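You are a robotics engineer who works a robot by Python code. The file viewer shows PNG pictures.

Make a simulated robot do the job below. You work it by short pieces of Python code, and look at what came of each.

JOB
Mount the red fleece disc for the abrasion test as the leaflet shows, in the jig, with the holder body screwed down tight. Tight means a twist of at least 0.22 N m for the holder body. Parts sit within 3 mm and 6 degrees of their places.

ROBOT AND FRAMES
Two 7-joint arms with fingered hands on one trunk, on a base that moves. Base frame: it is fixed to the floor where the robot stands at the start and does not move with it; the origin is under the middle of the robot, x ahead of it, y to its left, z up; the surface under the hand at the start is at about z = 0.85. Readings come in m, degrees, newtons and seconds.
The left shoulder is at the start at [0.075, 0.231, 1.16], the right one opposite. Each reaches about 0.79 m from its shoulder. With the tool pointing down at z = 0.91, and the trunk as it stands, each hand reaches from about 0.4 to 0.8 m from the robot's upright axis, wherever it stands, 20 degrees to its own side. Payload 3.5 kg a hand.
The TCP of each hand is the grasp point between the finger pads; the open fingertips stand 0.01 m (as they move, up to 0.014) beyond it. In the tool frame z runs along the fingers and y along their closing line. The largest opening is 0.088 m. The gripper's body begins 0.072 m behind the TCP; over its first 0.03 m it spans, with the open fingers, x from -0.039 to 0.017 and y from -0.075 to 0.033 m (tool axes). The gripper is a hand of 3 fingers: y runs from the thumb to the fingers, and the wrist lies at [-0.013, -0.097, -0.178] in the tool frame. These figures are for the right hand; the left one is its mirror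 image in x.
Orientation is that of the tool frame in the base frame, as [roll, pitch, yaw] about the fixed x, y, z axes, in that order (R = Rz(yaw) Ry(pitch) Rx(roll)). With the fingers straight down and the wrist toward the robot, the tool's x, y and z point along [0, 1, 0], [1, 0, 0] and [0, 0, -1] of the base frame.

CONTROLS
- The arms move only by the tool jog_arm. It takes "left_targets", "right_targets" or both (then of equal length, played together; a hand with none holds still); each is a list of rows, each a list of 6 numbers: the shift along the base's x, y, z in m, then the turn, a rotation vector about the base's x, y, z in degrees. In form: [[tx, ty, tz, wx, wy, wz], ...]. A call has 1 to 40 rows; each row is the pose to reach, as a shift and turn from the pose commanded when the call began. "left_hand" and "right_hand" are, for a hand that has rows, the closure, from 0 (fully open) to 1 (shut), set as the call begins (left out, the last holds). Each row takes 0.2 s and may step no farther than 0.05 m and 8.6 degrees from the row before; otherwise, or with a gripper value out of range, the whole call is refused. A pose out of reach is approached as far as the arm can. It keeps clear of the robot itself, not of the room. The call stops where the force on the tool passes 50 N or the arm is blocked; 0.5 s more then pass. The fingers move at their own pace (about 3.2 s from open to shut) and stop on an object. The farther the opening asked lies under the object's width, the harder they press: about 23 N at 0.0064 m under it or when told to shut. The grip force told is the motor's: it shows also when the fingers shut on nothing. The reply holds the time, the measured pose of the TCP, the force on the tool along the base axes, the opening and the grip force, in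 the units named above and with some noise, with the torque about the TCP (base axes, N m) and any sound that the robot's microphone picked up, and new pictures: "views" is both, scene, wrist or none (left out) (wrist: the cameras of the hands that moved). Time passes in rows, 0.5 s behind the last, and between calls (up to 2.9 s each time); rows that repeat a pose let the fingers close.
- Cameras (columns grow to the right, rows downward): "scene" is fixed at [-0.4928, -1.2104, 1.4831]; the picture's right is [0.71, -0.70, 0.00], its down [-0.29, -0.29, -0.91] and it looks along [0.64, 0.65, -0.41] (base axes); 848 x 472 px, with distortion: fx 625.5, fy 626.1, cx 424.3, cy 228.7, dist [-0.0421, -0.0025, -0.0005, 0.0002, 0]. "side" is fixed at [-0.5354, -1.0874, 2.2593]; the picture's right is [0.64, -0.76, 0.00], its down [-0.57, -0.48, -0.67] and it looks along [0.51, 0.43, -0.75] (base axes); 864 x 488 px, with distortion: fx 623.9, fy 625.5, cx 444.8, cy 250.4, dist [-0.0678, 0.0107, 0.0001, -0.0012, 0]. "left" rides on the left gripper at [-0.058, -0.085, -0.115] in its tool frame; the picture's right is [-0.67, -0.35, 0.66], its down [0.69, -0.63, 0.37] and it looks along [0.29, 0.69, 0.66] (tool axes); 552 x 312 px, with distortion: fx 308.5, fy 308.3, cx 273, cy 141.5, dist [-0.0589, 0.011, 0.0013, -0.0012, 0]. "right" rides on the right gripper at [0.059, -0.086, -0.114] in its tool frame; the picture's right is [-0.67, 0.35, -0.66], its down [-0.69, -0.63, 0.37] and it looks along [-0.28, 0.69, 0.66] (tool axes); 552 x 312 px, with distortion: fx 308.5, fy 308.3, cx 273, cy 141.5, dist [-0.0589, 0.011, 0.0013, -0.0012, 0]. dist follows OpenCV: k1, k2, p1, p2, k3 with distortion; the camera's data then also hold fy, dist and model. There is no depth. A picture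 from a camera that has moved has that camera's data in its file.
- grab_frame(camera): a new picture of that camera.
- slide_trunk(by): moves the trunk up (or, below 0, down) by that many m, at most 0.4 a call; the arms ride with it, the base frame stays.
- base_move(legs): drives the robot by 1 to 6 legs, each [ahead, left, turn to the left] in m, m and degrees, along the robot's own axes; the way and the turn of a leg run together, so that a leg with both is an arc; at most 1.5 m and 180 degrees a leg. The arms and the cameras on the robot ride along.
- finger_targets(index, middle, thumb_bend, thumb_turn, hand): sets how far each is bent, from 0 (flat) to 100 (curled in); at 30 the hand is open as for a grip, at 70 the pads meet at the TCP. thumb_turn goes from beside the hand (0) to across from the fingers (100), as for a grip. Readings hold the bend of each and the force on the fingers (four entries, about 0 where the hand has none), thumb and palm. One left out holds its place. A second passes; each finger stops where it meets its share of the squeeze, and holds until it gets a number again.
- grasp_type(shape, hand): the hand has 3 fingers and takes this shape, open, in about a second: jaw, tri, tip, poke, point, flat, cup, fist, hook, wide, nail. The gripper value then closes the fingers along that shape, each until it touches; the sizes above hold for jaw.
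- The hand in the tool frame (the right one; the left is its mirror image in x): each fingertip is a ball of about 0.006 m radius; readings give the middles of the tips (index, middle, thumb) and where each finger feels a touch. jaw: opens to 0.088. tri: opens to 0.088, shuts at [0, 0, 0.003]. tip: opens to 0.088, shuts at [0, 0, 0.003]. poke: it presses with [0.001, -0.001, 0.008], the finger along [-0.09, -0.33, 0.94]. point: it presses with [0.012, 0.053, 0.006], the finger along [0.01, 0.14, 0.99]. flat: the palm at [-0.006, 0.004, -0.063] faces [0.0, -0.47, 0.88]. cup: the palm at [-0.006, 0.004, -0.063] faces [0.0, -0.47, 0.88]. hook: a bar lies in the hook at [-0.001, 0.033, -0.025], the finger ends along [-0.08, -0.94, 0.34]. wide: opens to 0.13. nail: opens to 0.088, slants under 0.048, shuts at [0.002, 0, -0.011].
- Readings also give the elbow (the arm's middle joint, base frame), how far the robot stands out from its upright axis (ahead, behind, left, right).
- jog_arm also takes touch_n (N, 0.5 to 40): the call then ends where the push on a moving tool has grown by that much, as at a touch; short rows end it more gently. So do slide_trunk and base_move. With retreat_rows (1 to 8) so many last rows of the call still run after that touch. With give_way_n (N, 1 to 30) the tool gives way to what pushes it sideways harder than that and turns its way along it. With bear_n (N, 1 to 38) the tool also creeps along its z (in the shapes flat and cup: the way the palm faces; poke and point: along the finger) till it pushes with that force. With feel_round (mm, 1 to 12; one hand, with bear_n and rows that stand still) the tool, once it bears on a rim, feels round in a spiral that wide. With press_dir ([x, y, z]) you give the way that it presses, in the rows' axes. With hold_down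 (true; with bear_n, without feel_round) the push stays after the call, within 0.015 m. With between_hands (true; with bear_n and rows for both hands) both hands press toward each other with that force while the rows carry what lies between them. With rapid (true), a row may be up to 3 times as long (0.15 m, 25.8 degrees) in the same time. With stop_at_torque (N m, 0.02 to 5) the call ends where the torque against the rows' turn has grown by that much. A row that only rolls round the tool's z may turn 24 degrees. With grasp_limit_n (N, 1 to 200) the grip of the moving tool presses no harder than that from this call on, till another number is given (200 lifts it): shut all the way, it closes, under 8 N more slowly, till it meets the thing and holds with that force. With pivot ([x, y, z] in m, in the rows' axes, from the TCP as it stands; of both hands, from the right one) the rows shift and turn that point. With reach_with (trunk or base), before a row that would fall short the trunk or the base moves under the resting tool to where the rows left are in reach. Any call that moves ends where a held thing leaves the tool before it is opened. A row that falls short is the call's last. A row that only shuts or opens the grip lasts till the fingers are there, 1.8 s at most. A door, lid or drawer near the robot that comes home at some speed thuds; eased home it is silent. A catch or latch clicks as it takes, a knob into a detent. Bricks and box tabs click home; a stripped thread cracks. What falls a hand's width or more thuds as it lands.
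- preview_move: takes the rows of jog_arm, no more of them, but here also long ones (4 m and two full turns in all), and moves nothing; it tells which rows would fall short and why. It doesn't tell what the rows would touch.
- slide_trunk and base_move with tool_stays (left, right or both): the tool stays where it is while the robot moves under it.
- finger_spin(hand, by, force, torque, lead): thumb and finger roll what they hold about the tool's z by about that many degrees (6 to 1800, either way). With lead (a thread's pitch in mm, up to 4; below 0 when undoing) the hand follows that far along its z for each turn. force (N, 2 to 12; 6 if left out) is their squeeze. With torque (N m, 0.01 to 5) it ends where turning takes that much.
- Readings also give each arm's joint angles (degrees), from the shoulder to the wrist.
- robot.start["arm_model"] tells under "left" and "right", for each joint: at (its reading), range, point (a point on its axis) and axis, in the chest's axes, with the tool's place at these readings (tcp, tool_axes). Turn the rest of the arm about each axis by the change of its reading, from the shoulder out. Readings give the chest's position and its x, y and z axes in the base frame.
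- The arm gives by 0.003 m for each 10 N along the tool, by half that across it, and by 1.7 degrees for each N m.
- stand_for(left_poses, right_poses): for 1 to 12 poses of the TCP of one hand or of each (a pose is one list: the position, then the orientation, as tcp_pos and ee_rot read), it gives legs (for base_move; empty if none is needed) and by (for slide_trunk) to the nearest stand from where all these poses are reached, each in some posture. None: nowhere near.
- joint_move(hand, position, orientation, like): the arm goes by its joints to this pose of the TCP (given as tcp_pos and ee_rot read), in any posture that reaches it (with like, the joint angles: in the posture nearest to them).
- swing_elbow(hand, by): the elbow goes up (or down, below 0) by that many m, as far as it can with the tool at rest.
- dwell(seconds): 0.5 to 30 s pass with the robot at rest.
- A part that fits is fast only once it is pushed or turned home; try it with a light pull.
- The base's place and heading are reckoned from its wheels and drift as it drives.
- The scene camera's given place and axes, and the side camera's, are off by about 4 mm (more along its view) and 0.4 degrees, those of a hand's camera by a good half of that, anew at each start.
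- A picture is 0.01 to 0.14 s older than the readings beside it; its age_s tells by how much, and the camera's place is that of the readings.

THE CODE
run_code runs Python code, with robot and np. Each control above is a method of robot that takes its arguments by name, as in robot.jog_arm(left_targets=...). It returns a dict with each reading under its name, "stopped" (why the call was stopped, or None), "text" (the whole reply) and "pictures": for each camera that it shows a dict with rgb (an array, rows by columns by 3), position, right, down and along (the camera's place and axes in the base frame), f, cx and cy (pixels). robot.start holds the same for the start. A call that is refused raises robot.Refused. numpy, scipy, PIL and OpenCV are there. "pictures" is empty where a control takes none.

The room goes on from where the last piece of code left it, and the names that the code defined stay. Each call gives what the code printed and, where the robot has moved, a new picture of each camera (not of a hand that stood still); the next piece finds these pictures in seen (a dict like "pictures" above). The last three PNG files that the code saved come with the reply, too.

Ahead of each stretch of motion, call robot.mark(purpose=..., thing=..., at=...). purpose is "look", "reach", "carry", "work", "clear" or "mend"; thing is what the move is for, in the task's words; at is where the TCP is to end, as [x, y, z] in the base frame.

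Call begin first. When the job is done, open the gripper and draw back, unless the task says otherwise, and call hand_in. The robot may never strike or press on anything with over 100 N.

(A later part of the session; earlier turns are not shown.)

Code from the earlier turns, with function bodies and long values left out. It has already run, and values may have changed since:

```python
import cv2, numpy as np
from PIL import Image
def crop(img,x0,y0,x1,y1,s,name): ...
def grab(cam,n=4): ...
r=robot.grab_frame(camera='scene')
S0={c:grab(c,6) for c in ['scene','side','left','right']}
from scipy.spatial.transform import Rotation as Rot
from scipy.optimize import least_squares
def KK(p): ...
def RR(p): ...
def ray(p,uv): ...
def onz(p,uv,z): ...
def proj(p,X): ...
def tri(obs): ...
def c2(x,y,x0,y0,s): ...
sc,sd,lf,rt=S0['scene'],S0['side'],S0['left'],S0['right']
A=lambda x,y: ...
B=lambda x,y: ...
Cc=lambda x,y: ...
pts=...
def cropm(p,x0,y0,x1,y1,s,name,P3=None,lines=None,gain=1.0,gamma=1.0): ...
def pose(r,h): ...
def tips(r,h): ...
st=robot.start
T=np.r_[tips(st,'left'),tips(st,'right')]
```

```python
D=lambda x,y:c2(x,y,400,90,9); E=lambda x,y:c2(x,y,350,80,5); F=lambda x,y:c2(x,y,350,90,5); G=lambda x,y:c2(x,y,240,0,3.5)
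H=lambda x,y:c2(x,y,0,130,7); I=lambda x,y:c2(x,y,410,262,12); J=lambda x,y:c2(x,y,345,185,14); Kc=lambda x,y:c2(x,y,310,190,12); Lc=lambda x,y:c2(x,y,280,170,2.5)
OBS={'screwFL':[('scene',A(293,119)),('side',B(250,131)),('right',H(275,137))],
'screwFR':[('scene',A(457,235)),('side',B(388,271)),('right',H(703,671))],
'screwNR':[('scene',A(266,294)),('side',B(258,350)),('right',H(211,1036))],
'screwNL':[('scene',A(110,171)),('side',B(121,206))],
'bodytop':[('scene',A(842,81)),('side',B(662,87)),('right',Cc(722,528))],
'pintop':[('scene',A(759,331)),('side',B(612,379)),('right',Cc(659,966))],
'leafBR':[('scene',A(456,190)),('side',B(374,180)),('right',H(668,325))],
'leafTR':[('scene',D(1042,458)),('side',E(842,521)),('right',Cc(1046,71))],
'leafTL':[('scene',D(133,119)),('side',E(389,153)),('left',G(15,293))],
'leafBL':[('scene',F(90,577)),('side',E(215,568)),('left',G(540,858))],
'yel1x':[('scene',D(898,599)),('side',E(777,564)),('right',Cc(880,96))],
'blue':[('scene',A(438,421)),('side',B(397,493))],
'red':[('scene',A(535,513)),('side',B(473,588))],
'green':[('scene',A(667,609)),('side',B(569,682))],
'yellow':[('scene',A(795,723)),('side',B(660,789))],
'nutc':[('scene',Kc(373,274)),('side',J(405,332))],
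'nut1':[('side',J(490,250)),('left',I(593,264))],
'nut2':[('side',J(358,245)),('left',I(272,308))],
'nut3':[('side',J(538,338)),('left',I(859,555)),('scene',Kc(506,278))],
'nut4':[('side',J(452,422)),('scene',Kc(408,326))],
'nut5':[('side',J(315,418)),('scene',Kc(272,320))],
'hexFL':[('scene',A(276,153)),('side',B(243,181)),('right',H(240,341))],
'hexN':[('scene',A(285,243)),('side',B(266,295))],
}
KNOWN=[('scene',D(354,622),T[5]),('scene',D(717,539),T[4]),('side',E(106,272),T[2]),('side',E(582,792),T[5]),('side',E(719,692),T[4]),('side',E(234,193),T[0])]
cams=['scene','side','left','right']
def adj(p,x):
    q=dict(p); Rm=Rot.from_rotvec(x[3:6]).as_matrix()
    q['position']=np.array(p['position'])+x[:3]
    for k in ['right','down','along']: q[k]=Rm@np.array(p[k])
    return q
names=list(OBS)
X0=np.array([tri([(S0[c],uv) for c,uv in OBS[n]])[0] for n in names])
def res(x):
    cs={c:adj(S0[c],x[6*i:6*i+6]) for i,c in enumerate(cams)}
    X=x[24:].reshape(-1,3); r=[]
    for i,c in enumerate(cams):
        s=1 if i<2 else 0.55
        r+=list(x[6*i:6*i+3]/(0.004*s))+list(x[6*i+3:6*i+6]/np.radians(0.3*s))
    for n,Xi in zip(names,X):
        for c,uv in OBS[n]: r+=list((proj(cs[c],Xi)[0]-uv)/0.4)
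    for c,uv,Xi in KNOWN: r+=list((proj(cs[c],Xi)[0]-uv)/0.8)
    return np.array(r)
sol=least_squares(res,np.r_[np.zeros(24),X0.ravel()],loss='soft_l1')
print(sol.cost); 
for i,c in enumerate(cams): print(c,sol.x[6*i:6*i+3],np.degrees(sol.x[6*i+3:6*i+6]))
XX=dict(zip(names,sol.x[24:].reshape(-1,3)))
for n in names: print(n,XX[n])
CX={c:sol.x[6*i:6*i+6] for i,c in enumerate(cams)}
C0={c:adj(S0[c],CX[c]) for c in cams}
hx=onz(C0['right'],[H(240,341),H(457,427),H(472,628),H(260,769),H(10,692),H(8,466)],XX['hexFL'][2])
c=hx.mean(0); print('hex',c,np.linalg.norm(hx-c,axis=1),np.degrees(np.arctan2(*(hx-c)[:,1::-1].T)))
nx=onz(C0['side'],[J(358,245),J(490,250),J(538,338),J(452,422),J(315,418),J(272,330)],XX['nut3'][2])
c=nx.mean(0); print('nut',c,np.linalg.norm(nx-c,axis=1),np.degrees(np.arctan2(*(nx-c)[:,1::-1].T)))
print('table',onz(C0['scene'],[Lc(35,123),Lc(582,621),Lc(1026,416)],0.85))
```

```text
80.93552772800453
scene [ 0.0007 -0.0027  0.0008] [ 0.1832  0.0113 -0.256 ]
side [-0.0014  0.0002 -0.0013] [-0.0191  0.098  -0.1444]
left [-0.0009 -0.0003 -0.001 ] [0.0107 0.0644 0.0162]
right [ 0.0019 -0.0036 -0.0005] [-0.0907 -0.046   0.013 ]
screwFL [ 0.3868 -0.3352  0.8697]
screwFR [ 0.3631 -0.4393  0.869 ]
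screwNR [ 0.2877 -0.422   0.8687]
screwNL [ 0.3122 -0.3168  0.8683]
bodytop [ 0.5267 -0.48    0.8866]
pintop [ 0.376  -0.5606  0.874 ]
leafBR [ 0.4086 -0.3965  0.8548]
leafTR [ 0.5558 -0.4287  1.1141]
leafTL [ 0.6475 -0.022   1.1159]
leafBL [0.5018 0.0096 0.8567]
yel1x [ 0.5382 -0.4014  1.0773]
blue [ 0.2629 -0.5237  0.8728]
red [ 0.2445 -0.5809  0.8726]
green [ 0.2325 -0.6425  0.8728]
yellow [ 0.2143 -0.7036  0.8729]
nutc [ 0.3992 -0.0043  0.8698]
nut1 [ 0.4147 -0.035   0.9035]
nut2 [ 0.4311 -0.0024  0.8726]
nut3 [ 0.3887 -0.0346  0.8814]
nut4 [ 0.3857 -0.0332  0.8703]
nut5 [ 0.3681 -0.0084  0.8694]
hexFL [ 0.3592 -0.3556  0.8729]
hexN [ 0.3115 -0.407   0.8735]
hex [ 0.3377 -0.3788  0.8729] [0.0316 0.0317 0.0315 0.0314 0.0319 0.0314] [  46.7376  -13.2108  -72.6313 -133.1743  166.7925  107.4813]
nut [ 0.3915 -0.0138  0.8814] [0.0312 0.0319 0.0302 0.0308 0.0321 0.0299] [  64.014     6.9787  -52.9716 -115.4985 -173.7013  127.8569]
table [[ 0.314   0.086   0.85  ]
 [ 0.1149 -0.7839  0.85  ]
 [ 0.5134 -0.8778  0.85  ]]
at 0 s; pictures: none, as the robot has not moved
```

```python
print(onz(lf,[I(272,308),I(593,264),I(859,555)],0.87))
print(onz(C0['side'],[J(358,245),J(490,250),J(538,338),J(452,422),J(315,418),J(272,330)],0.87))
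OBS['nut1']=[('side',J(490,250)),('left',I(272,308))]
OBS['nut2']=[('side',J(358,245)),('scene',Kc(340,224))]
OBS['nut3']=[('side',J(538,338)),('left',I(593,264)),('scene',Kc(506,278))]
OBS['nut4']=[('side',J(452,422)),('scene',Kc(408,326)),('left',I(859,555))]
X0=np.array([tri([(S0[c],uv) for c,uv in OBS[n]])[0] for n in names])
sol=least_squares(res,np.r_[np.zeros(24),X0.ravel()],loss='soft_l1')
print(sol.cost); 
for i,c in enumerate(cams): print(c,sol.x[6*i:6*i+3],np.degrees(sol.x[6*i+3:6*i+6]))
XX=dict(zip(names,sol.x[24:].reshape(-1,3)))
for n in names: print(n,XX[n])
CX={c:sol.x[6*i:6*i+6] for i,c in enumerate(cams)}
C0={c:adj(S0[c],CX[c]) for c in cams}
hx=onz(C0['right'],[H(240,341),H(457,427),H(472,628),H(260,769),H(10,692),H(8,466)],XX['hexFL'][2])
c=hx.mean(0); print('hex',c,np.linalg.norm(hx-c,axis=1),np.degrees(np.arctan2(*(hx-c)[:,1::-1].T)))
nx=onz(C0['side'],[J(358,245),J(490,250),J(538,338),J(452,422),J(315,418),J(272,330)],XX['nut3'][2])
c=nx.mean(0); print('nut',c,np.linalg.norm(nx-c,axis=1),np.degrees(np.arctan2(*(nx-c)[:,1::-1].T)))
nl=onz(C0['left'],[I(272,308),I(593,264),I(859,555)],XX['nut3'][2]); c=nl[0]+nl[2]-nl[1]; print('nutL',c,np.linalg.norm(nl-c,axis=1),np.degrees(np.arctan2(*(nl-c)[:,1::-1].T)))
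for nm,ps in {'nut':[0.40,-0.005,0.865,180,0,125],'nutb':[0.40,-0.005,0.865,180,0,65],'jig':[0.338,-0.379,0.88,180,0,107],'jigb':[0.338,-0.379,0.88,180,0,47],'red':[0.245,-0.581,0.875,180,0,77],'yel':[0.214,-0.704,0.875,180,0,77],'pin':[0.376,-0.56,0.87,180,0,77],'body':[0.527,-0.48,0.87,180,0,77]}.items():
    print(nm,'R',robot.stand_for(right_poses=[ps])['text'],'| L',robot.stand_for(left_poses=[ps])['text'])
```

```text
[[ 0.4333 -0.0016  0.87  ]
 [ 0.421  -0.0296  0.87  ]
 [ 0.3907 -0.0322  0.87  ]]
[[ 0.413   0.0234  0.87  ]
 [ 0.4312 -0.001   0.87  ]
 [ 0.4176 -0.0292  0.87  ]
 [ 0.3858 -0.033   0.87  ]
 [ 0.367  -0.0085  0.87  ]
 [ 0.3807  0.0189  0.87  ]]
13.786692780975942
scene [ 0.0007 -0.0012  0.0012] [ 0.0727 -0.0289 -0.2787]
side [-0.0008 -0.0006 -0.0013] [-0.0179  0.0851 -0.0973]
left [-0.0028 -0.0001 -0.0001] [ 0.001   0.0849 -0.0354]
right [ 0.0028 -0.0032 -0.0009] [-0.1003 -0.0512  0.02  ]
screwFL [ 0.3879 -0.3348  0.8687]
screwFR [ 0.3642 -0.439   0.8683]
screwNR [ 0.2887 -0.4217  0.8678]
screwNL [ 0.3134 -0.3162  0.8671]
bodytop [ 0.5278 -0.4797  0.886 ]
pintop [ 0.377  -0.5603  0.8734]
leafBR [ 0.4097 -0.3961  0.8539]
leafTR [ 0.5566 -0.4283  1.1137]
leafTL [ 0.6485 -0.0213  1.1149]
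leafBL [0.5008 0.0098 0.8557]
yel1x [ 0.5391 -0.401   1.0769]
blue [ 0.2637 -0.5236  0.8723]
red [ 0.2452 -0.5808  0.8722]
green [ 0.2332 -0.6425  0.8726]
yellow [ 0.2149 -0.7037  0.8728]
nutc [ 0.4011 -0.0026  0.8676]
nut1 [ 0.4296 -0.0022  0.8721]
nut2 [0.4145 0.0261 0.8671]
nut3 [ 0.4175 -0.0296  0.87  ]
nut4 [ 0.3874 -0.0321  0.8684]
nut5 [ 0.3699 -0.0069  0.8673]
hexFL [ 0.3603 -0.3552  0.872 ]
hexN [ 0.3125 -0.4066  0.8727]
hex [ 0.3387 -0.3784  0.872 ] [0.0316 0.0317 0.0316 0.0315 0.0319 0.0315] [  46.7454  -13.2026  -72.6219 -133.1674  166.8001  107.4909]
nut [ 0.3993 -0.0048  0.87  ] [0.0314 0.0322 0.0305 0.0311 0.0324 0.0301] [  64.0595    7.0349  -52.9177 -115.4533 -173.645   127.9112]
nutL [ 0.3996 -0.0044  0.87  ] [0.0305 0.0311 0.0305] [   4.9687  -54.4501 -113.6685]
nut R legs: []
by: 0.0 | L legs: []
by: -0.1
nutb R legs: []
by: -0.1 | L legs: []
by: 0.0
jig R legs: []
by: 0.0 | L legs: [[0.0, -0.225, 0.0]]
by: 0.0
jigb R legs: []
by: 0.0 | L legs: [[0.0, -0.15, 0.0]]
by: 0.0
red R legs: []
by: 0.0 | L legs: [[-0.075, -0.3, 0.0], [0.0, 0.0, -15.0]]
by: 0.0
yel R legs: []
by: 0.0 | L legs: [[-0.15, -0.525, 0.0]]
by: 0.0
pin R legs: []
by: 0.0 | L legs: [[0.0, -0.375, 0.0]]
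by: 0.0
body R legs: []
by: 0.0 | L legs: [[0.15, -0.225, 0.0], [0.0, 0.0, -15.0]]
by: 0.0
at 0 s; pictures: scene, side
```

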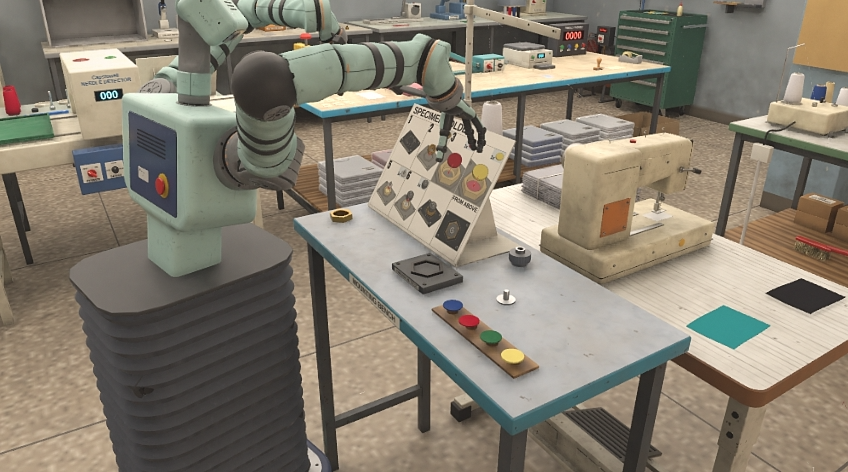

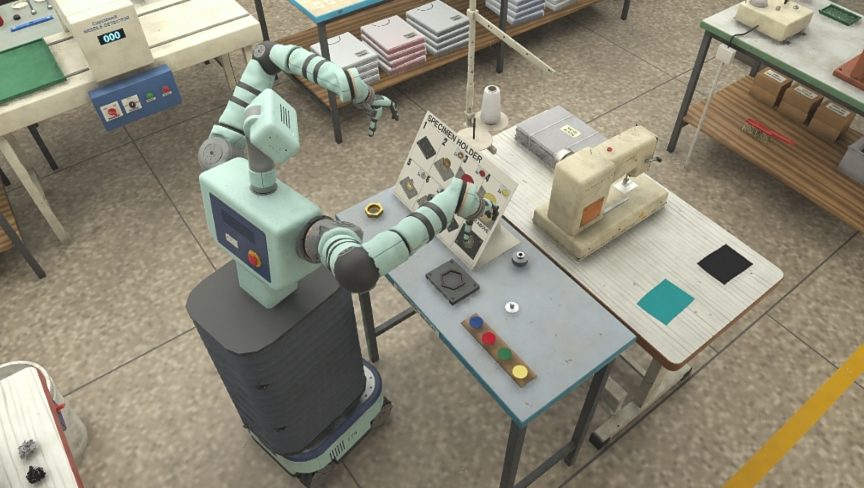

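```python
from scipy.interpolate import CubicSpline, PchipInterpolator
def Rdown(yaw): return Rot.from_euler('xyz',[180,0,yaw],degrees=True)
last=robot.start
CMD={'p':np.array(last['right_tcp_pos']),'R':Rdown(90.0)}
def path_rows(wps,v=0.04,w=7.5,p0=None,R0=None,nmin=2):
    """wps: list of (xyz, Rotation or yaw); smooth path, rows relative to commanded pose"""
    p0=CMD['p'] if p0 is None else p0; R0=CMD['R'] if R0 is None else R0
    Q=[np.zeros(6)]
    for p,R in wps:
        if not isinstance(R,Rot): R=Rdown(R)
        Q.append(np.r_[np.array(p)-p0,(R*R0.inv()).as_rotvec(degrees=True)])
    Q=np.array(Q)
    cost=lambda d:np.maximum(np.linalg.norm(d[:,:3],axis=1)/v,np.linalg.norm(d[:,3:],axis=1)/w)
    s=np.r_[0,np.cumsum(np.maximum(cost(np.diff(Q,axis=0)),1e-6))]
    f=PchipInterpolator(s,Q); u=np.linspace(0,s[-1],600); q=f(u)
    L=np.r_[0,np.cumsum(cost(np.diff(q,axis=0)))]
    n=max(nmin,int(np.ceil(L[-1])))
    while True:
        k=np.arange(n)+0.5; sp=np.minimum(1,np.minimum(k,n-k)/2.0+0.1)
        if sp.sum()>=L[-1]: break
        n+=1
    d=np.cumsum(sp)/sp.sum()*L[-1]
    return f(np.interp(d,L,u))
def show(r):
    ks=['time','right_tcp_pos','right_ee_rot','right_wrist_force','right_wrist_torque','right_width','right_finger_force','right_finger forces','right_fingertips','right_joint angles','right_elbow']
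    print('stopped:',r['stopped'])
    for l in r['text'].split('\n'):
        if not l.startswith('left_') and not l.startswith('chest a') and not l.startswith('stands') and not l.startswith('robot x'): print('  ',l)
def jog(rows,quiet=False,**kw):
    global last
    rows=np.array(rows,float)
    r=robot.jog_arm(right_targets=rows.tolist(),**kw); last=r
    if r['stopped'] or 'bear_n' in kw or 'give_way_n' in kw:
        CMD['p']=np.array(r['right_tcp_pos']); CMD['R']=Rot.from_euler('xyz',r['right_ee_rot'],degrees=True)
    else:
        dR=Rot.from_rotvec(rows[-1,3:],degrees=True); pv=np.array(kw.get('pivot',[0,0,0]))
        CMD['p']=CMD['p']+rows[-1,:3]+pv-dR.apply(pv); CMD['R']=dR*CMD['R']
    if not quiet: show(r); print('   cmd',CMD['p'],CMD['R'].as_euler('xyz',degrees=True))
    return r
def go(wps,v=0.04,w=7.5,hold=0,nmin=2,**kw):
    rows=path_rows(wps,v,w,nmin=nmin)
    if hold: rows=np.r_[rows,np.repeat(rows[-1:],hold,0)]
    return jog(rows,**kw)
wps=[([0.335,-0.33,1.0],100),([0.365,-0.13,0.925],118),([0.399,-0.005,0.912],126)]
rows=path_rows(wps); print(len(rows))
pv=robot.preview_move(right_targets=rows.tolist()); print(pv['text']); print(pv.keys())
rows=path_rows(wps+[([0.399,-0.005,0.868],126)]); print(robot.preview_move(right_targets=rows.tolist())['text'])
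cropm(S0['right'],150,80,400,312,4,'a.png',T[3:])
```

```text
16
right hand would fall short: row 6, 7, 8, 9, 10, 11, 12, 13, 14, 15, 16 (row 6: joint 2, 4 at its end (1 is at the shoulder); short by 0.039 m and 2.0 degrees; another posture of the arm reaches the last pose; with reach_with the robot looks for a place from which the rows are in reach)
right fingertips at the last pose, as now bent (base frame): [[0.434, 0.028, 0.912], [0.443, 0.018, 0.911], [0.357, -0.034, 0.913]]
dict_keys(['stopped', 'text', 'right hand would fall short', 'right fingertips at the last pose, as now bent (base frame)', 'pictures'])
right hand would fall short: row 6, 7, 8, 9, 10, 11, 12, 13, 14, 15, 16, 17 (row 6: joint 2, 4 at its end (1 is at the shoulder); short by 0.04 m and 2.0 degrees; another posture of the arm reaches the last pose; with reach_with the robot looks for a place from which the rows are in reach)
right fingertips at the last pose, as now bent (base frame): [[0.434, 0.028, 0.868], [0.443, 0.018, 0.867], [0.357, -0.034, 0.869]]
at 0 s; pictures: scene, side, a.png
```

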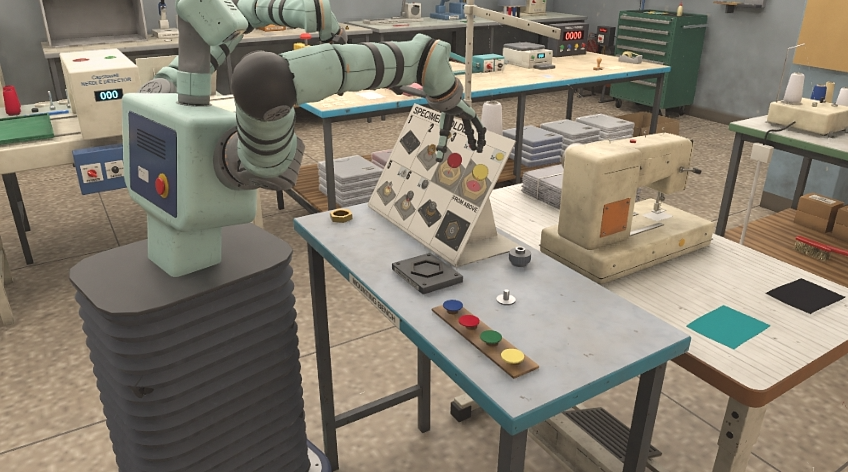

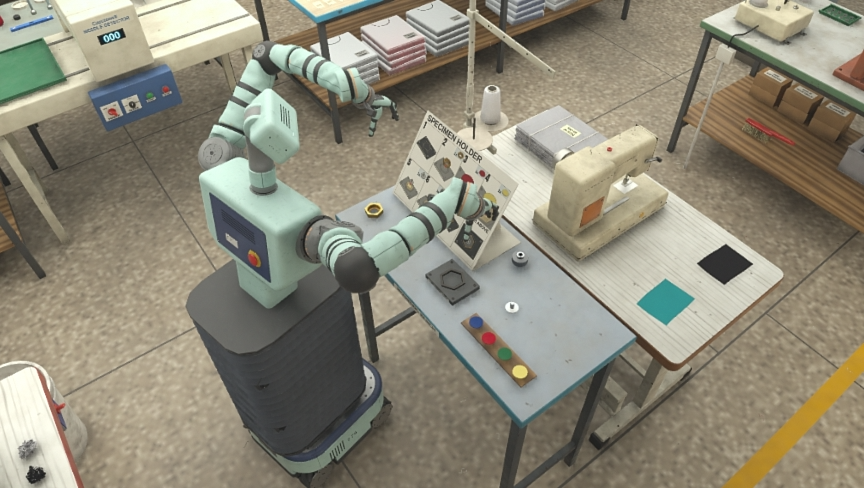

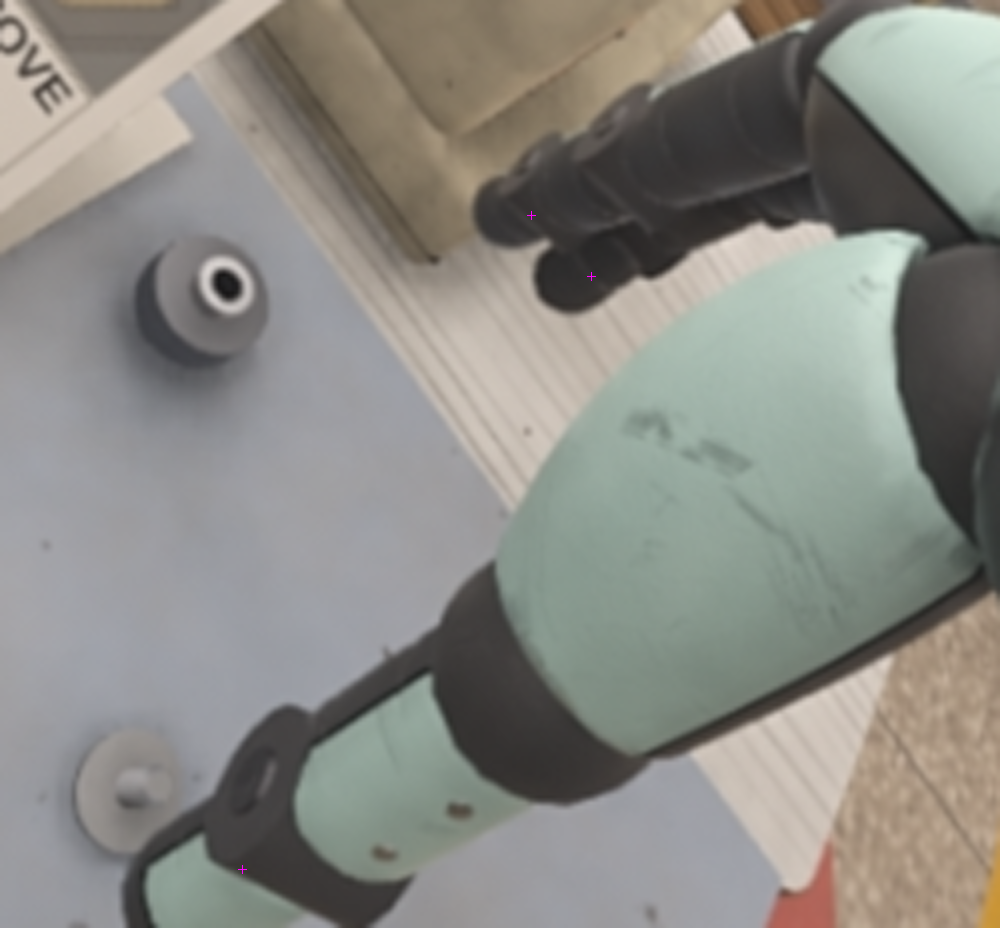

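```python
AM=robot.start['arm_model']['right']
PT=np.array(AM['point']);AX=np.array(AM['axis']);AX/=np.linalg.norm(AX,axis=1)[:,None];AT=np.array(AM['at']);RG=np.array(AM['range'])
chp=np.array(st['chest position']);chR=np.array(st['chest axes']).T
def rotm(a,t):
    K=np.array([[0,-a[2],a[1]],[a[2],0,-a[0]],[-a[1],a[0],0]]);return np.eye(3)+np.sin(t)*K+(1-np.cos(t))*K@K
def fk(q,cp=chp,cR=chR):
    R=np.eye(3);t=np.zeros(3);pts=[]
    for i in range(7):
        pts.append(R@PT[i]+t)
        Ri=rotm(AX[i],np.radians(q[i]-AT[i])); t=t+R@(PT[i]-Ri@PT[i]); R=R@Ri
    p=R@np.array(AM['tcp'])+t
    return cp+cR@p, cR@R@np.array(AM['tool_axes']).T, cp+np.array(pts)@cR.T
p,R,pt=fk(AT);print(p,R,pt)
def ik(p,Rt,q0,cp=chp,cR=chR):
    mid=RG.mean(1);half=(RG[:,1]-RG[:,0])/2
    def f(q):
        a,b,_=fk(q,cp,cR)
        return np.r_[(a-p)*1000,Rot.from_matrix(b@Rt.as_matrix().T).as_rotvec(degrees=True)*3,(q-q0)*0.01,((q-mid)/half)**5*0.3]
    s=least_squares(f,np.clip(q0,RG[:,0]+.01,RG[:,1]-.01),bounds=(RG[:,0],RG[:,1]))
    return s.x,np.linalg.norm(s.fun[:6])
for dz in [0,0.1,0.16]:
    print('dz',dz); q=AT.copy(); p0=CMD['p']+[0,0,dz]
    rows=path_rows([([0.34,-0.38,0.95],100),([0.38,-0.15,0.915],118),([0.399,-0.005,0.87],126)],p0=p0)
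    for i,rw in enumerate(rows):
        q,e=ik(p0+rw[:3],Rot.from_rotvec(rw[3:],degrees=True)*CMD['R'],q,chp+[0,0,dz])
        if i%3==0 or i==len(rows)-1: print(np.round(p0+rw[:3],3),np.round(q),round(e,1),np.round(fk(q,chp+[0,0,dz])[2][3],2))
```

```text
[ 0.3333 -0.4619  1.1448] [[-0.0006  1.      0.0012]
 [ 1.      0.0006  0.0003]
 [ 0.0003  0.0012 -1.    ]] [[ 0.0553 -0.1734  1.1305]
 [ 0.0749 -0.2374  1.1386]
 [ 0.03   -0.2968  1.1898]
 [-0.0498 -0.4473  1.3174]
 [ 0.042  -0.4712  1.3314]
 [ 0.2362 -0.4747  1.3226]
 [ 0.2694 -0.4746  1.2787]]
dz 0
[ 0.336 -0.461  1.129] [ 71. 144. -59. 123. 140. -60.  18.] 0.0 [-0.05 -0.46  1.3 ]
[ 0.337 -0.433  1.021] [ 75. 139. -78. 135. 113. -41.  23.] 0.0 [-0.03 -0.48  1.28]
[ 0.343 -0.354  0.942] [ 32. 130. -50. 144.  59. -21.  67.] 0.1 [ 0.06 -0.49  1.31]
[ 0.364 -0.239  0.927] [-22. 147.   8. 144.  21. -26. 127.] 0.0 [ 0.18 -0.41  1.35]
[ 0.384 -0.124  0.909] [-66. 147.  64. 135.  55. -50. 100.] 2.9 [ 0.26 -0.42  1.25]
[ 0.398 -0.018  0.875] [-66. 147.  63. 133.  41. -31.  98.] 92.6 [ 0.26 -0.42  1.25]
[ 0.399 -0.005  0.87 ] [-66. 147.  63. 133.  40. -30.  99.] 104.5 [ 0.26 -0.42  1.25]
dz 0.1
[ 0.336 -0.462  1.229] [ 71. 144. -59. 122. 140. -60.  19.] 0.0 [-0.05 -0.46  1.4 ]
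[ 0.337 -0.453  1.121] [ 75. 140. -79. 132. 114. -41.  22.] 0.0 [-0.04 -0.48  1.38]
[ 0.338 -0.423  1.011] [  76.  128. -100.  136.   66.  -26.   49.] 0.0 [ 0.02 -0.51  1.35]
[ 0.345 -0.343  0.939] [  77.  108. -111.  139.   23.  -34.   90.] 0.0 [ 0.11 -0.53  1.31]
[ 0.366 -0.231  0.926] [  78.   86. -106.  141.   29.  -53.  100.] 0.0 [ 0.21 -0.51  1.27]
[ 0.384 -0.12   0.908] [  79.   62. -101.  134.   38.  -65.  104.] 0.0 [ 0.3  -0.43  1.22]
[ 0.398 -0.017  0.875] [ 79.  41. -98. 119.  42. -68. 103.] 0.0 [ 0.35 -0.34  1.17]
[ 0.399 -0.005  0.87 ] [ 79.  38. -98. 117.  42. -68. 102.] 0.0 [ 0.35 -0.33  1.16]
dz 0.16
[ 0.336 -0.463  1.289] [ 71. 144. -59. 122. 140. -60.  19.] 0.0 [-0.05 -0.46  1.46]
[ 0.337 -0.456  1.177] [ 75. 140. -80. 132. 113. -40.  22.] 0.0 [-0.03 -0.48  1.44]
[ 0.337 -0.437  1.062] [  76.  127. -103.  134.   63.  -24.   51.] 0.0 [ 0.02 -0.51  1.41]
[ 0.34  -0.388  0.956] [  71.  106. -115.  131.    2.  -29.  107.] 0.0 [ 0.11 -0.53  1.36]
[ 0.358 -0.276  0.931] [  70.   86. -110.  134.   11.  -46.  108.] 0.0 [ 0.2  -0.51  1.31]
[ 0.378 -0.161  0.917] [  72.   65. -105.  129.   24.  -59.  107.] 0.0 [ 0.28 -0.45  1.26]
[ 0.394 -0.049  0.886] [  73.   43. -102.  116.   31.  -64.  104.] 0.0 [ 0.33 -0.36  1.2 ]
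[ 0.399 -0.005  0.87 ] [  72.   34. -101.  108.   33.  -63.  102.] 0.0 [ 0.34 -0.32  1.19]
at 0 s; pictures: none, as the robot has not moved
```

```python
for dz in [0.1,0.16,0.2]:
    cp=chp+[0,0,dz]; print('dz',dz)
    q0,e=ik(np.array([0.339,-0.378,0.90]),Rdown(100),np.array([71,106,-115,131,2,-29,107.]),cp)
    for sg in (1,-1):
        q=q0.copy()
        for k in range(1,22):
            y=100+sg*10*k
            q,e=ik(np.array([0.339,-0.378,0.90]),Rdown(y),q,cp)
            if e>1: break
            if k%4==0: print(' yaw',y,np.round(q),np.round(fk(q,cp)[2][3],2))
        print(' limit',y,np.round(q))
    for nm,p,y in [('red',[0.245,-0.581,0.877],77),('yel',[0.215,-0.704,0.877],77),('body',[0.528,-0.48,0.875],77)]:
        q=q0.copy()
        for t in np.linspace(0,1,8): q,e=ik(np.array([0.339,-0.378,0.9])*(1-t)+t*np.array(p),Rdown(100*(1-t)+y*t),q,cp)
        print(' ',nm,np.round(q),round(e,1))
```

```text
dz 0.1
 yaw 140 [  92.  103. -134.  118.  -19.   12.   78.] [ 0.13 -0.53  1.31]
 yaw 180 [  83.   96. -119.  106.  -42.   48.   54.] [ 0.17 -0.52  1.29]
 yaw 220 [  84.   86. -114.   99.  -64.   74.   29.] [ 0.21 -0.5   1.28]
 yaw 260 [  87.   78. -114.  100.  -87.   90.    6.] [ 0.25 -0.48  1.27]
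 yaw 300 [  91.   74. -118.  109. -110.   97.  -13.] [ 0.27 -0.46  1.28]
 limit 310 [  92.   73. -119.  112. -116.   98.  -17.]
 yaw 60 [  66.   97. -106.  139.   34.  -76.  144.] [ 0.15 -0.53  1.27]
 yaw 20 [  10.   65.  -27.  134.   78. -142.  172.] [ 0.1  -0.5   1.09]
 limit 10 [   3.   41.  -10.  131.   77. -164.  172.]
  red [  86.  119. -147.  109.  -63.  -17.  172.] 2.6
  yel [  85.  117. -147.   94.  -63.  -12.  172.] 45.6
  body [  79.   81. -113.   87.   47.  -22.   89.] 0.0
dz 0.16
 yaw 140 [ 37.  96. -79. 112. -38.  11.  93.] [ 0.13 -0.54  1.31]
 yaw 180 [ 44.  89. -78.  99. -55.  50.  60.] [ 0.16 -0.53  1.28]
 yaw 220 [ 56.  81. -85.  91. -76.  78.  31.] [ 0.2  -0.51  1.27]
 yaw 260 [ 67.  74. -95.  92. -97.  93.   6.] [ 0.25 -0.48  1.27]
 yaw 300 [  76.   69. -106.  102. -117.   97.  -13.] [ 0.27 -0.46  1.28]
 limit 310 [  78.   69. -109.  105. -123.   97.  -16.]
 yaw 60 [ 53.  88. -99. 131.  27. -76. 148.] [ 0.17 -0.52  1.28]
 yaw 20 [  20.   70.  -49.  126.   64. -122.  172.] [ 0.13 -0.51  1.17]
 yaw -20 [   9.    2.   10.  113.   30. -159.  155.] [ 0.09 -0.25  0.99]
 yaw -60 [  34.  -18.   47.  101.   -6. -150.  159.] [ 0.19 -0.15  1.03]
 yaw -100 [  67.  -16.   95.   93.  -34. -135.  172.] [ 0.3  -0.14  1.12]
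 limit -110 [  77.  -11.  111.   91.  -47. -124.  172.]
  red [-24. 100. -37. 100. -57. -21. 172.] 0.0
  yel [-32.  67.  11.  68. -65.  33. 116.] 0.0
  body [  73.   73. -115.   78.   29.  -17.  107.] 0.0
dz 0.2
 yaw 140 [ 26.  88. -69. 105. -48.  12.  98.] [ 0.12 -0.54  1.3 ]
 yaw 180 [ 34.  82. -69.  92. -61.  51.  60.] [ 0.15 -0.52  1.28]
 yaw 220 [ 48.  75. -79.  85. -80.  78.  29.] [ 0.21 -0.5   1.27]
 yaw 260 [  60.   69.  -91.   86. -100.   92.    5.] [ 0.25 -0.48  1.27]
 yaw 300 [  70.   65. -104.   96. -119.   95.  -13.] [ 0.28 -0.46  1.29]
 limit 310 [  72.   64. -107.   99. -124.   95.  -16.]
 yaw 60 [ 45.  82. -94. 124.  23. -75. 148.] [ 0.17 -0.52  1.29]
 yaw 20 [  24.   68.  -59.  119.   57. -114.  172.] [ 0.15 -0.5   1.2 ]
 yaw -20 [   7.    9.    3.  107.   36. -154.  163.] [ 0.08 -0.29  1.03]
 yaw -60 [  30.  -16.   43.   95.   -1. -147.  164.] [ 0.17 -0.16  1.06]
 yaw -100 [  64.  -15.   97.   86.  -36. -128.  172.] [ 0.29 -0.14  1.15]
 limit -110 [  75.   -9.  115.   85.  -50. -117.  172.]
  red [ -9.  94. -54.  94. -59. -22. 172.] 0.0
  yel [-24.  63.   6.  60. -64.  34. 109.] 0.0
  body [  67.   68. -112.   71.   20.  -15.  115.] 0.0
at 0 s; pictures: none, as the robot has not moved
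```

```python
robot.mark(purpose='reach',thing='brass holder nut',at=[0.399,-0.005,0.872])
r=robot.slide_trunk(by=0.13,tool_stays='right'); last=r; print(r['text'])
CMD['p']=np.array(r['right_tcp_pos']); CMD['R']=Rot.from_euler('xyz',r['right_ee_rot'],degrees=True)
wps=[([0.338,-0.385,0.955],102),([0.375,-0.15,0.925],118),([0.399,-0.005,0.915],126)]
rows=path_rows(wps+[([0.399,-0.005,0.868],126)]); print(robot.preview_move(right_targets=rows.tolist())['text'])
```

```text
time: 2.5
left_tcp_pos: [0.4451, -0.0366, 1.3125]
left_ee_rot: [180.0, 0.0, 90.1]
left_wrist_force: [0.1, 0.6, 0.0]
left_wrist_torque: [-0.02, -0.03, -0.01]
left_width: 0.0874
left_finger_force: 0.2
left_shape: jaw
left_bend: [30.0, 30.0, 30.0, 97.0]
left_finger forces: [0.0, 0.0, 0.1, 0.0, 0.0, 0.0]
left_fingertips: [[-0.005, 0.0501, 0.0023], [0.0097, 0.0503, 0.0031], [0.0002, -0.0498, 0.0011]]
left_joint angles: [131.8, 38.5, -90.6, 94.0, 122.8, -92.1, 110.7]
left_elbow: [0.2593, 0.2488, 1.5019]
right_tcp_pos: [0.3356, -0.4632, 1.1414]
right_ee_rot: [-179.8, -0.2, 90.0]
right_wrist_force: [-0.5, -0.2, 0.2]
right_wrist_torque: [-0.02, 0.03, -0.01]
right_width: 0.0877
right_finger_force: 0.0
right_shape: jaw
right_bend: [30.0, 30.0, 30.0, 97.0]
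right_finger forces: [0.0, 0.1, 0.1, 0.0, 0.0, 0.1]
right_fingertips: [[0.0053, 0.0487, 0.0024], [-0.0089, 0.0499, 0.0031], [-0.0003, -0.0493, 0.0016]]
right_joint angles: [48.0, 131.6, -64.0, 126.8, 110.9, -32.8, 24.8]
right_elbow: [-0.0268, -0.4901, 1.4384]
trunk travel left (down, up): [-0.343, 0.111]
robot x, y, heading: [-0.0007, 0.0014, 0.2]
stands out: [0.509, 0.23, 0.311, 0.56]
chest position: [-0.0189, -0.0022, 1.2699]
chest axes: [[0.9994, 0.0001, -0.0352], [0.0, 1.0, 0.0017], [0.0352, -0.0017, 0.9994]]
every row is in reach
right fingertips at the last pose, as now bent (base frame): [[0.435, 0.029, 0.869], [0.444, 0.018, 0.868], [0.358, -0.033, 0.87]]
at 2 s; pictures: scene, left, side
```

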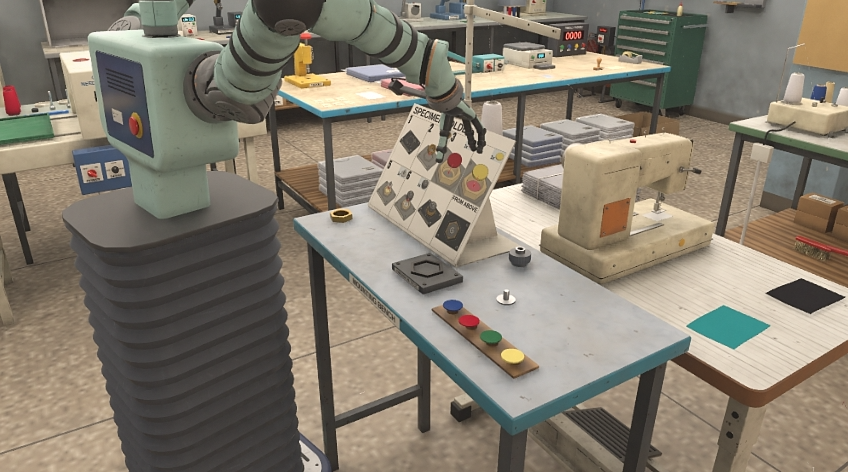

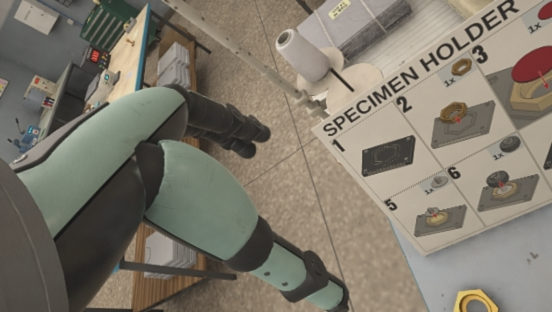

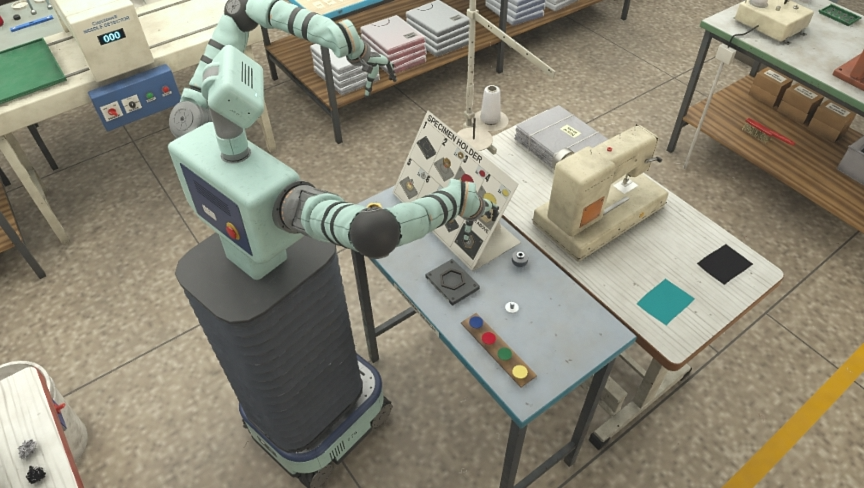

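```python
VIEWS={'start':(S0['right'],pose(st,'right'))}
def snap(name,n=4):
    p=grab('right',n); VIEWS[name]=(p,pose(last,'right')); return p
robot.mark(purpose='reach',thing='brass holder nut',at=[0.399,-0.005,0.872])
w1=[([0.341,-0.38,1.0],100)]; w2=[([0.378,-0.14,0.935],118),([0.399,-0.005,0.912],126)]
t=robot.preview_move(right_targets=path_rows(w1+w2).tolist())['text']; print(t)
if 'every row' in t:
    go(w1,right_hand=0.12); p1=snap('overjig')
    go(w2); p2=snap('overnut')
    cropm(p1,0,0,552,312,2,'a.png'); cropm(p2,100,100,340,312,5,'b.png',tips(last,'right'))
```

```text
every row is in reach
right fingertips at the last pose, as now bent (base frame): [[0.435, 0.029, 0.913], [0.444, 0.018, 0.912], [0.358, -0.033, 0.914]]
stopped: None
   time: 4.8
   right_tcp_pos: [0.34, -0.3784, 1.0027]
   right_ee_rot: [179.9, 0.3, 99.9]
   right_wrist_force: [0.4, 0.2, 0.1]
   right_wrist_torque: [-0.03, -0.01, 0.03]
   right_width: 0.0772
   right_finger_force: 0.2
   right_shape: jaw
   right_bend: [35.0, 35.0, 35.0, 98.0]
   right_finger forces: [0.0, 0.0, 0.1, 0.0, 0.0, 0.0]
   right_fingertips: [[0.0049, 0.045, 0.003], [-0.0092, 0.0443, 0.0031], [0.0004, -0.045, 0.0031]]
   right_joint angles: [38.3, 109.7, -69.7, 133.9, 46.2, -31.0, 72.4]
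   right_elbow: [0.0522, -0.5282, 1.3586]
   right joints allow a turn about the tool's z of: [70.0, 0.0]
   trunk travel left (down, up): [-0.343, 0.111]
   chest position: [-0.0185, -0.002, 1.2695]
   cmd [ 0.341 -0.38   1.   ] [-180.    0.  100.]
stopped: None
   time: 7.8
   right_tcp_pos: [0.3982, -0.0011, 0.916]
   right_ee_rot: [179.7, -0.1, 125.8]
   right_wrist_force: [-0.3, 0.2, -0.2]
   right_wrist_torque: [0.01, 0.03, -0.04]
   right_width: 0.0772
   right_finger_force: 0.0
   right_shape: jaw
   right_bend: [35.0, 35.0, 35.0, 98.0]
   right_finger forces: [0.1, 0.1, 0.0, 0.1, 0.0, 0.0]
   right_fingertips: [[0.0049, 0.045, 0.003], [-0.0092, 0.0443, 0.0031], [0.0004, -0.045, 0.0031]]
   right_joint angles: [56.1, 35.5, -76.7, 111.3, 48.3, -74.1, 80.3]
   right_elbow: [0.2822, -0.3505, 1.1331]
   right joints allow a turn about the tool's z of: [80.0, -40.0]
   trunk travel left (down, up): [-0.343, 0.111]
   chest position: [-0.018, -0.0007, 1.2692]
   cmd [ 0.399 -0.005  0.912] [180.  -0. 126.]
at 8 s; pictures: scene, right, side, a.png, b.png
```

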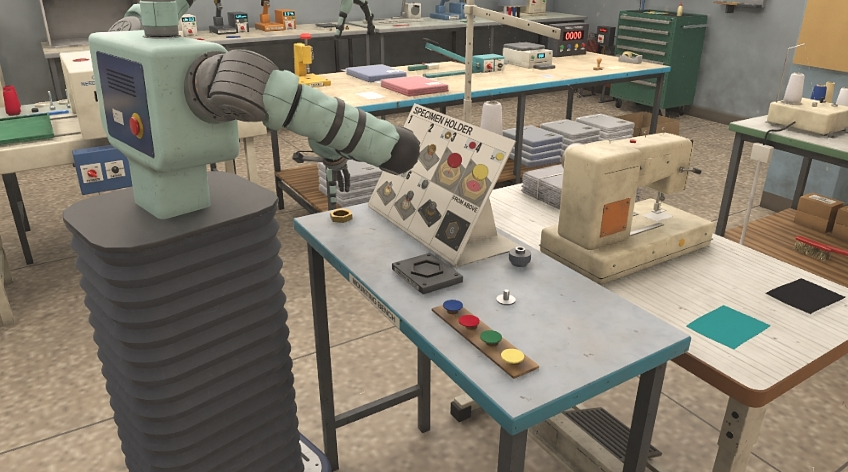

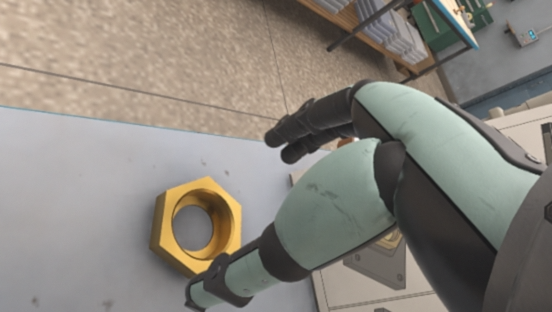

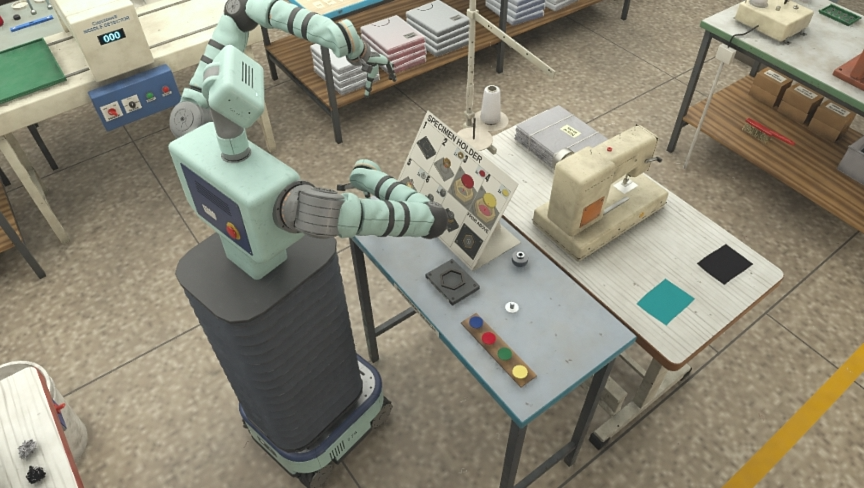

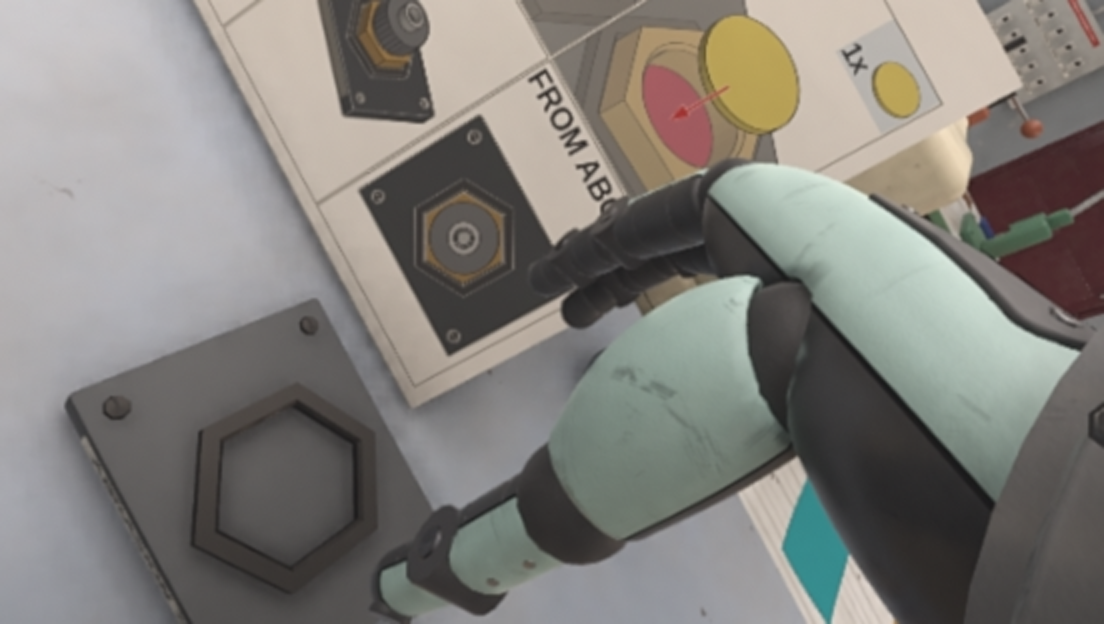

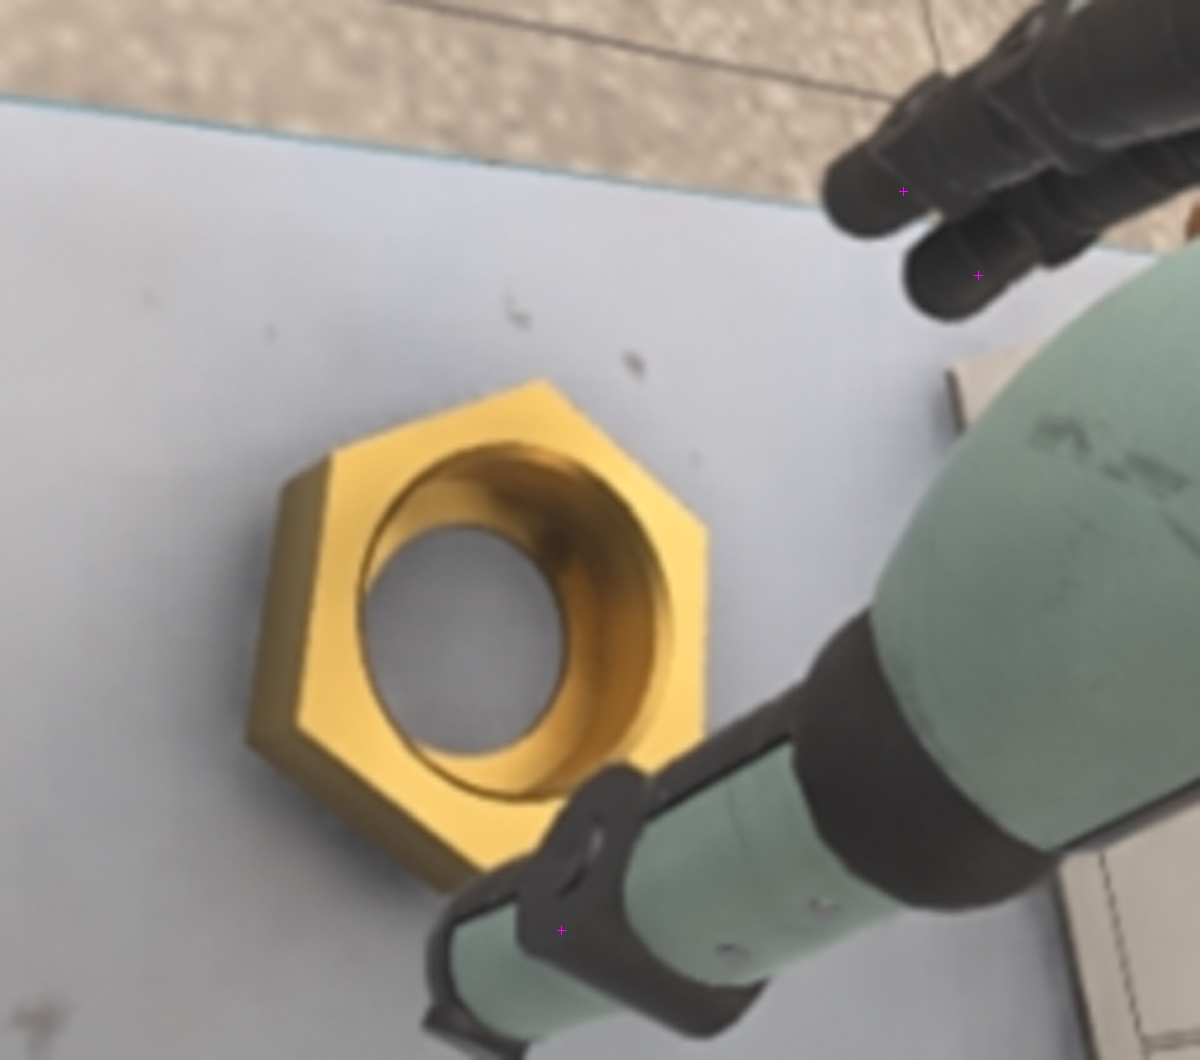

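```python
cropm(p1,20,140,230,312,6,'a.png',gain=1.6)
cropm(p1,165,115,320,312,6,'b.png',gain=1.3,gamma=0.7)
cropm(S0['right'],50,50,150,160,9,'c.png',gain=1.2)
for k,(p,(tp,tR)) in VIEWS.items():
    print(k,tR.T@(p['position']-tp),RR(p)@tR)
fr=[robot.grab_frame(camera='right')['pictures']['right'] for i in range(3)]
for f in fr: print(f['position'],f['along'])
```

```text
start [ 0.0583 -0.0848 -0.1144] [[-0.6697  0.3496 -0.6552]
 [-0.6862 -0.6288  0.3658]
 [-0.2841  0.6946  0.661 ]]
overjig [ 0.0597 -0.0851 -0.1125] [[-0.6702  0.3477 -0.6557]
 [-0.6849 -0.6301  0.3659]
 [-0.2859  0.6943  0.6605]]
overnut [ 0.058  -0.0847 -0.114 ] [[-0.6685  0.3509 -0.6557]
 [-0.6875 -0.6279  0.3649]
 [-0.2837  0.6947  0.661 ]]
[ 0.2952 -0.0041  1.0297] [ 0.7315  0.1792 -0.6578]
[ 0.2952 -0.0041  1.0297] [ 0.7315  0.1792 -0.6578]
[ 0.2952 -0.0041  1.0297] [ 0.7315  0.1792 -0.6578]
at 8 s; pictures: a.png, b.png, c.png
```

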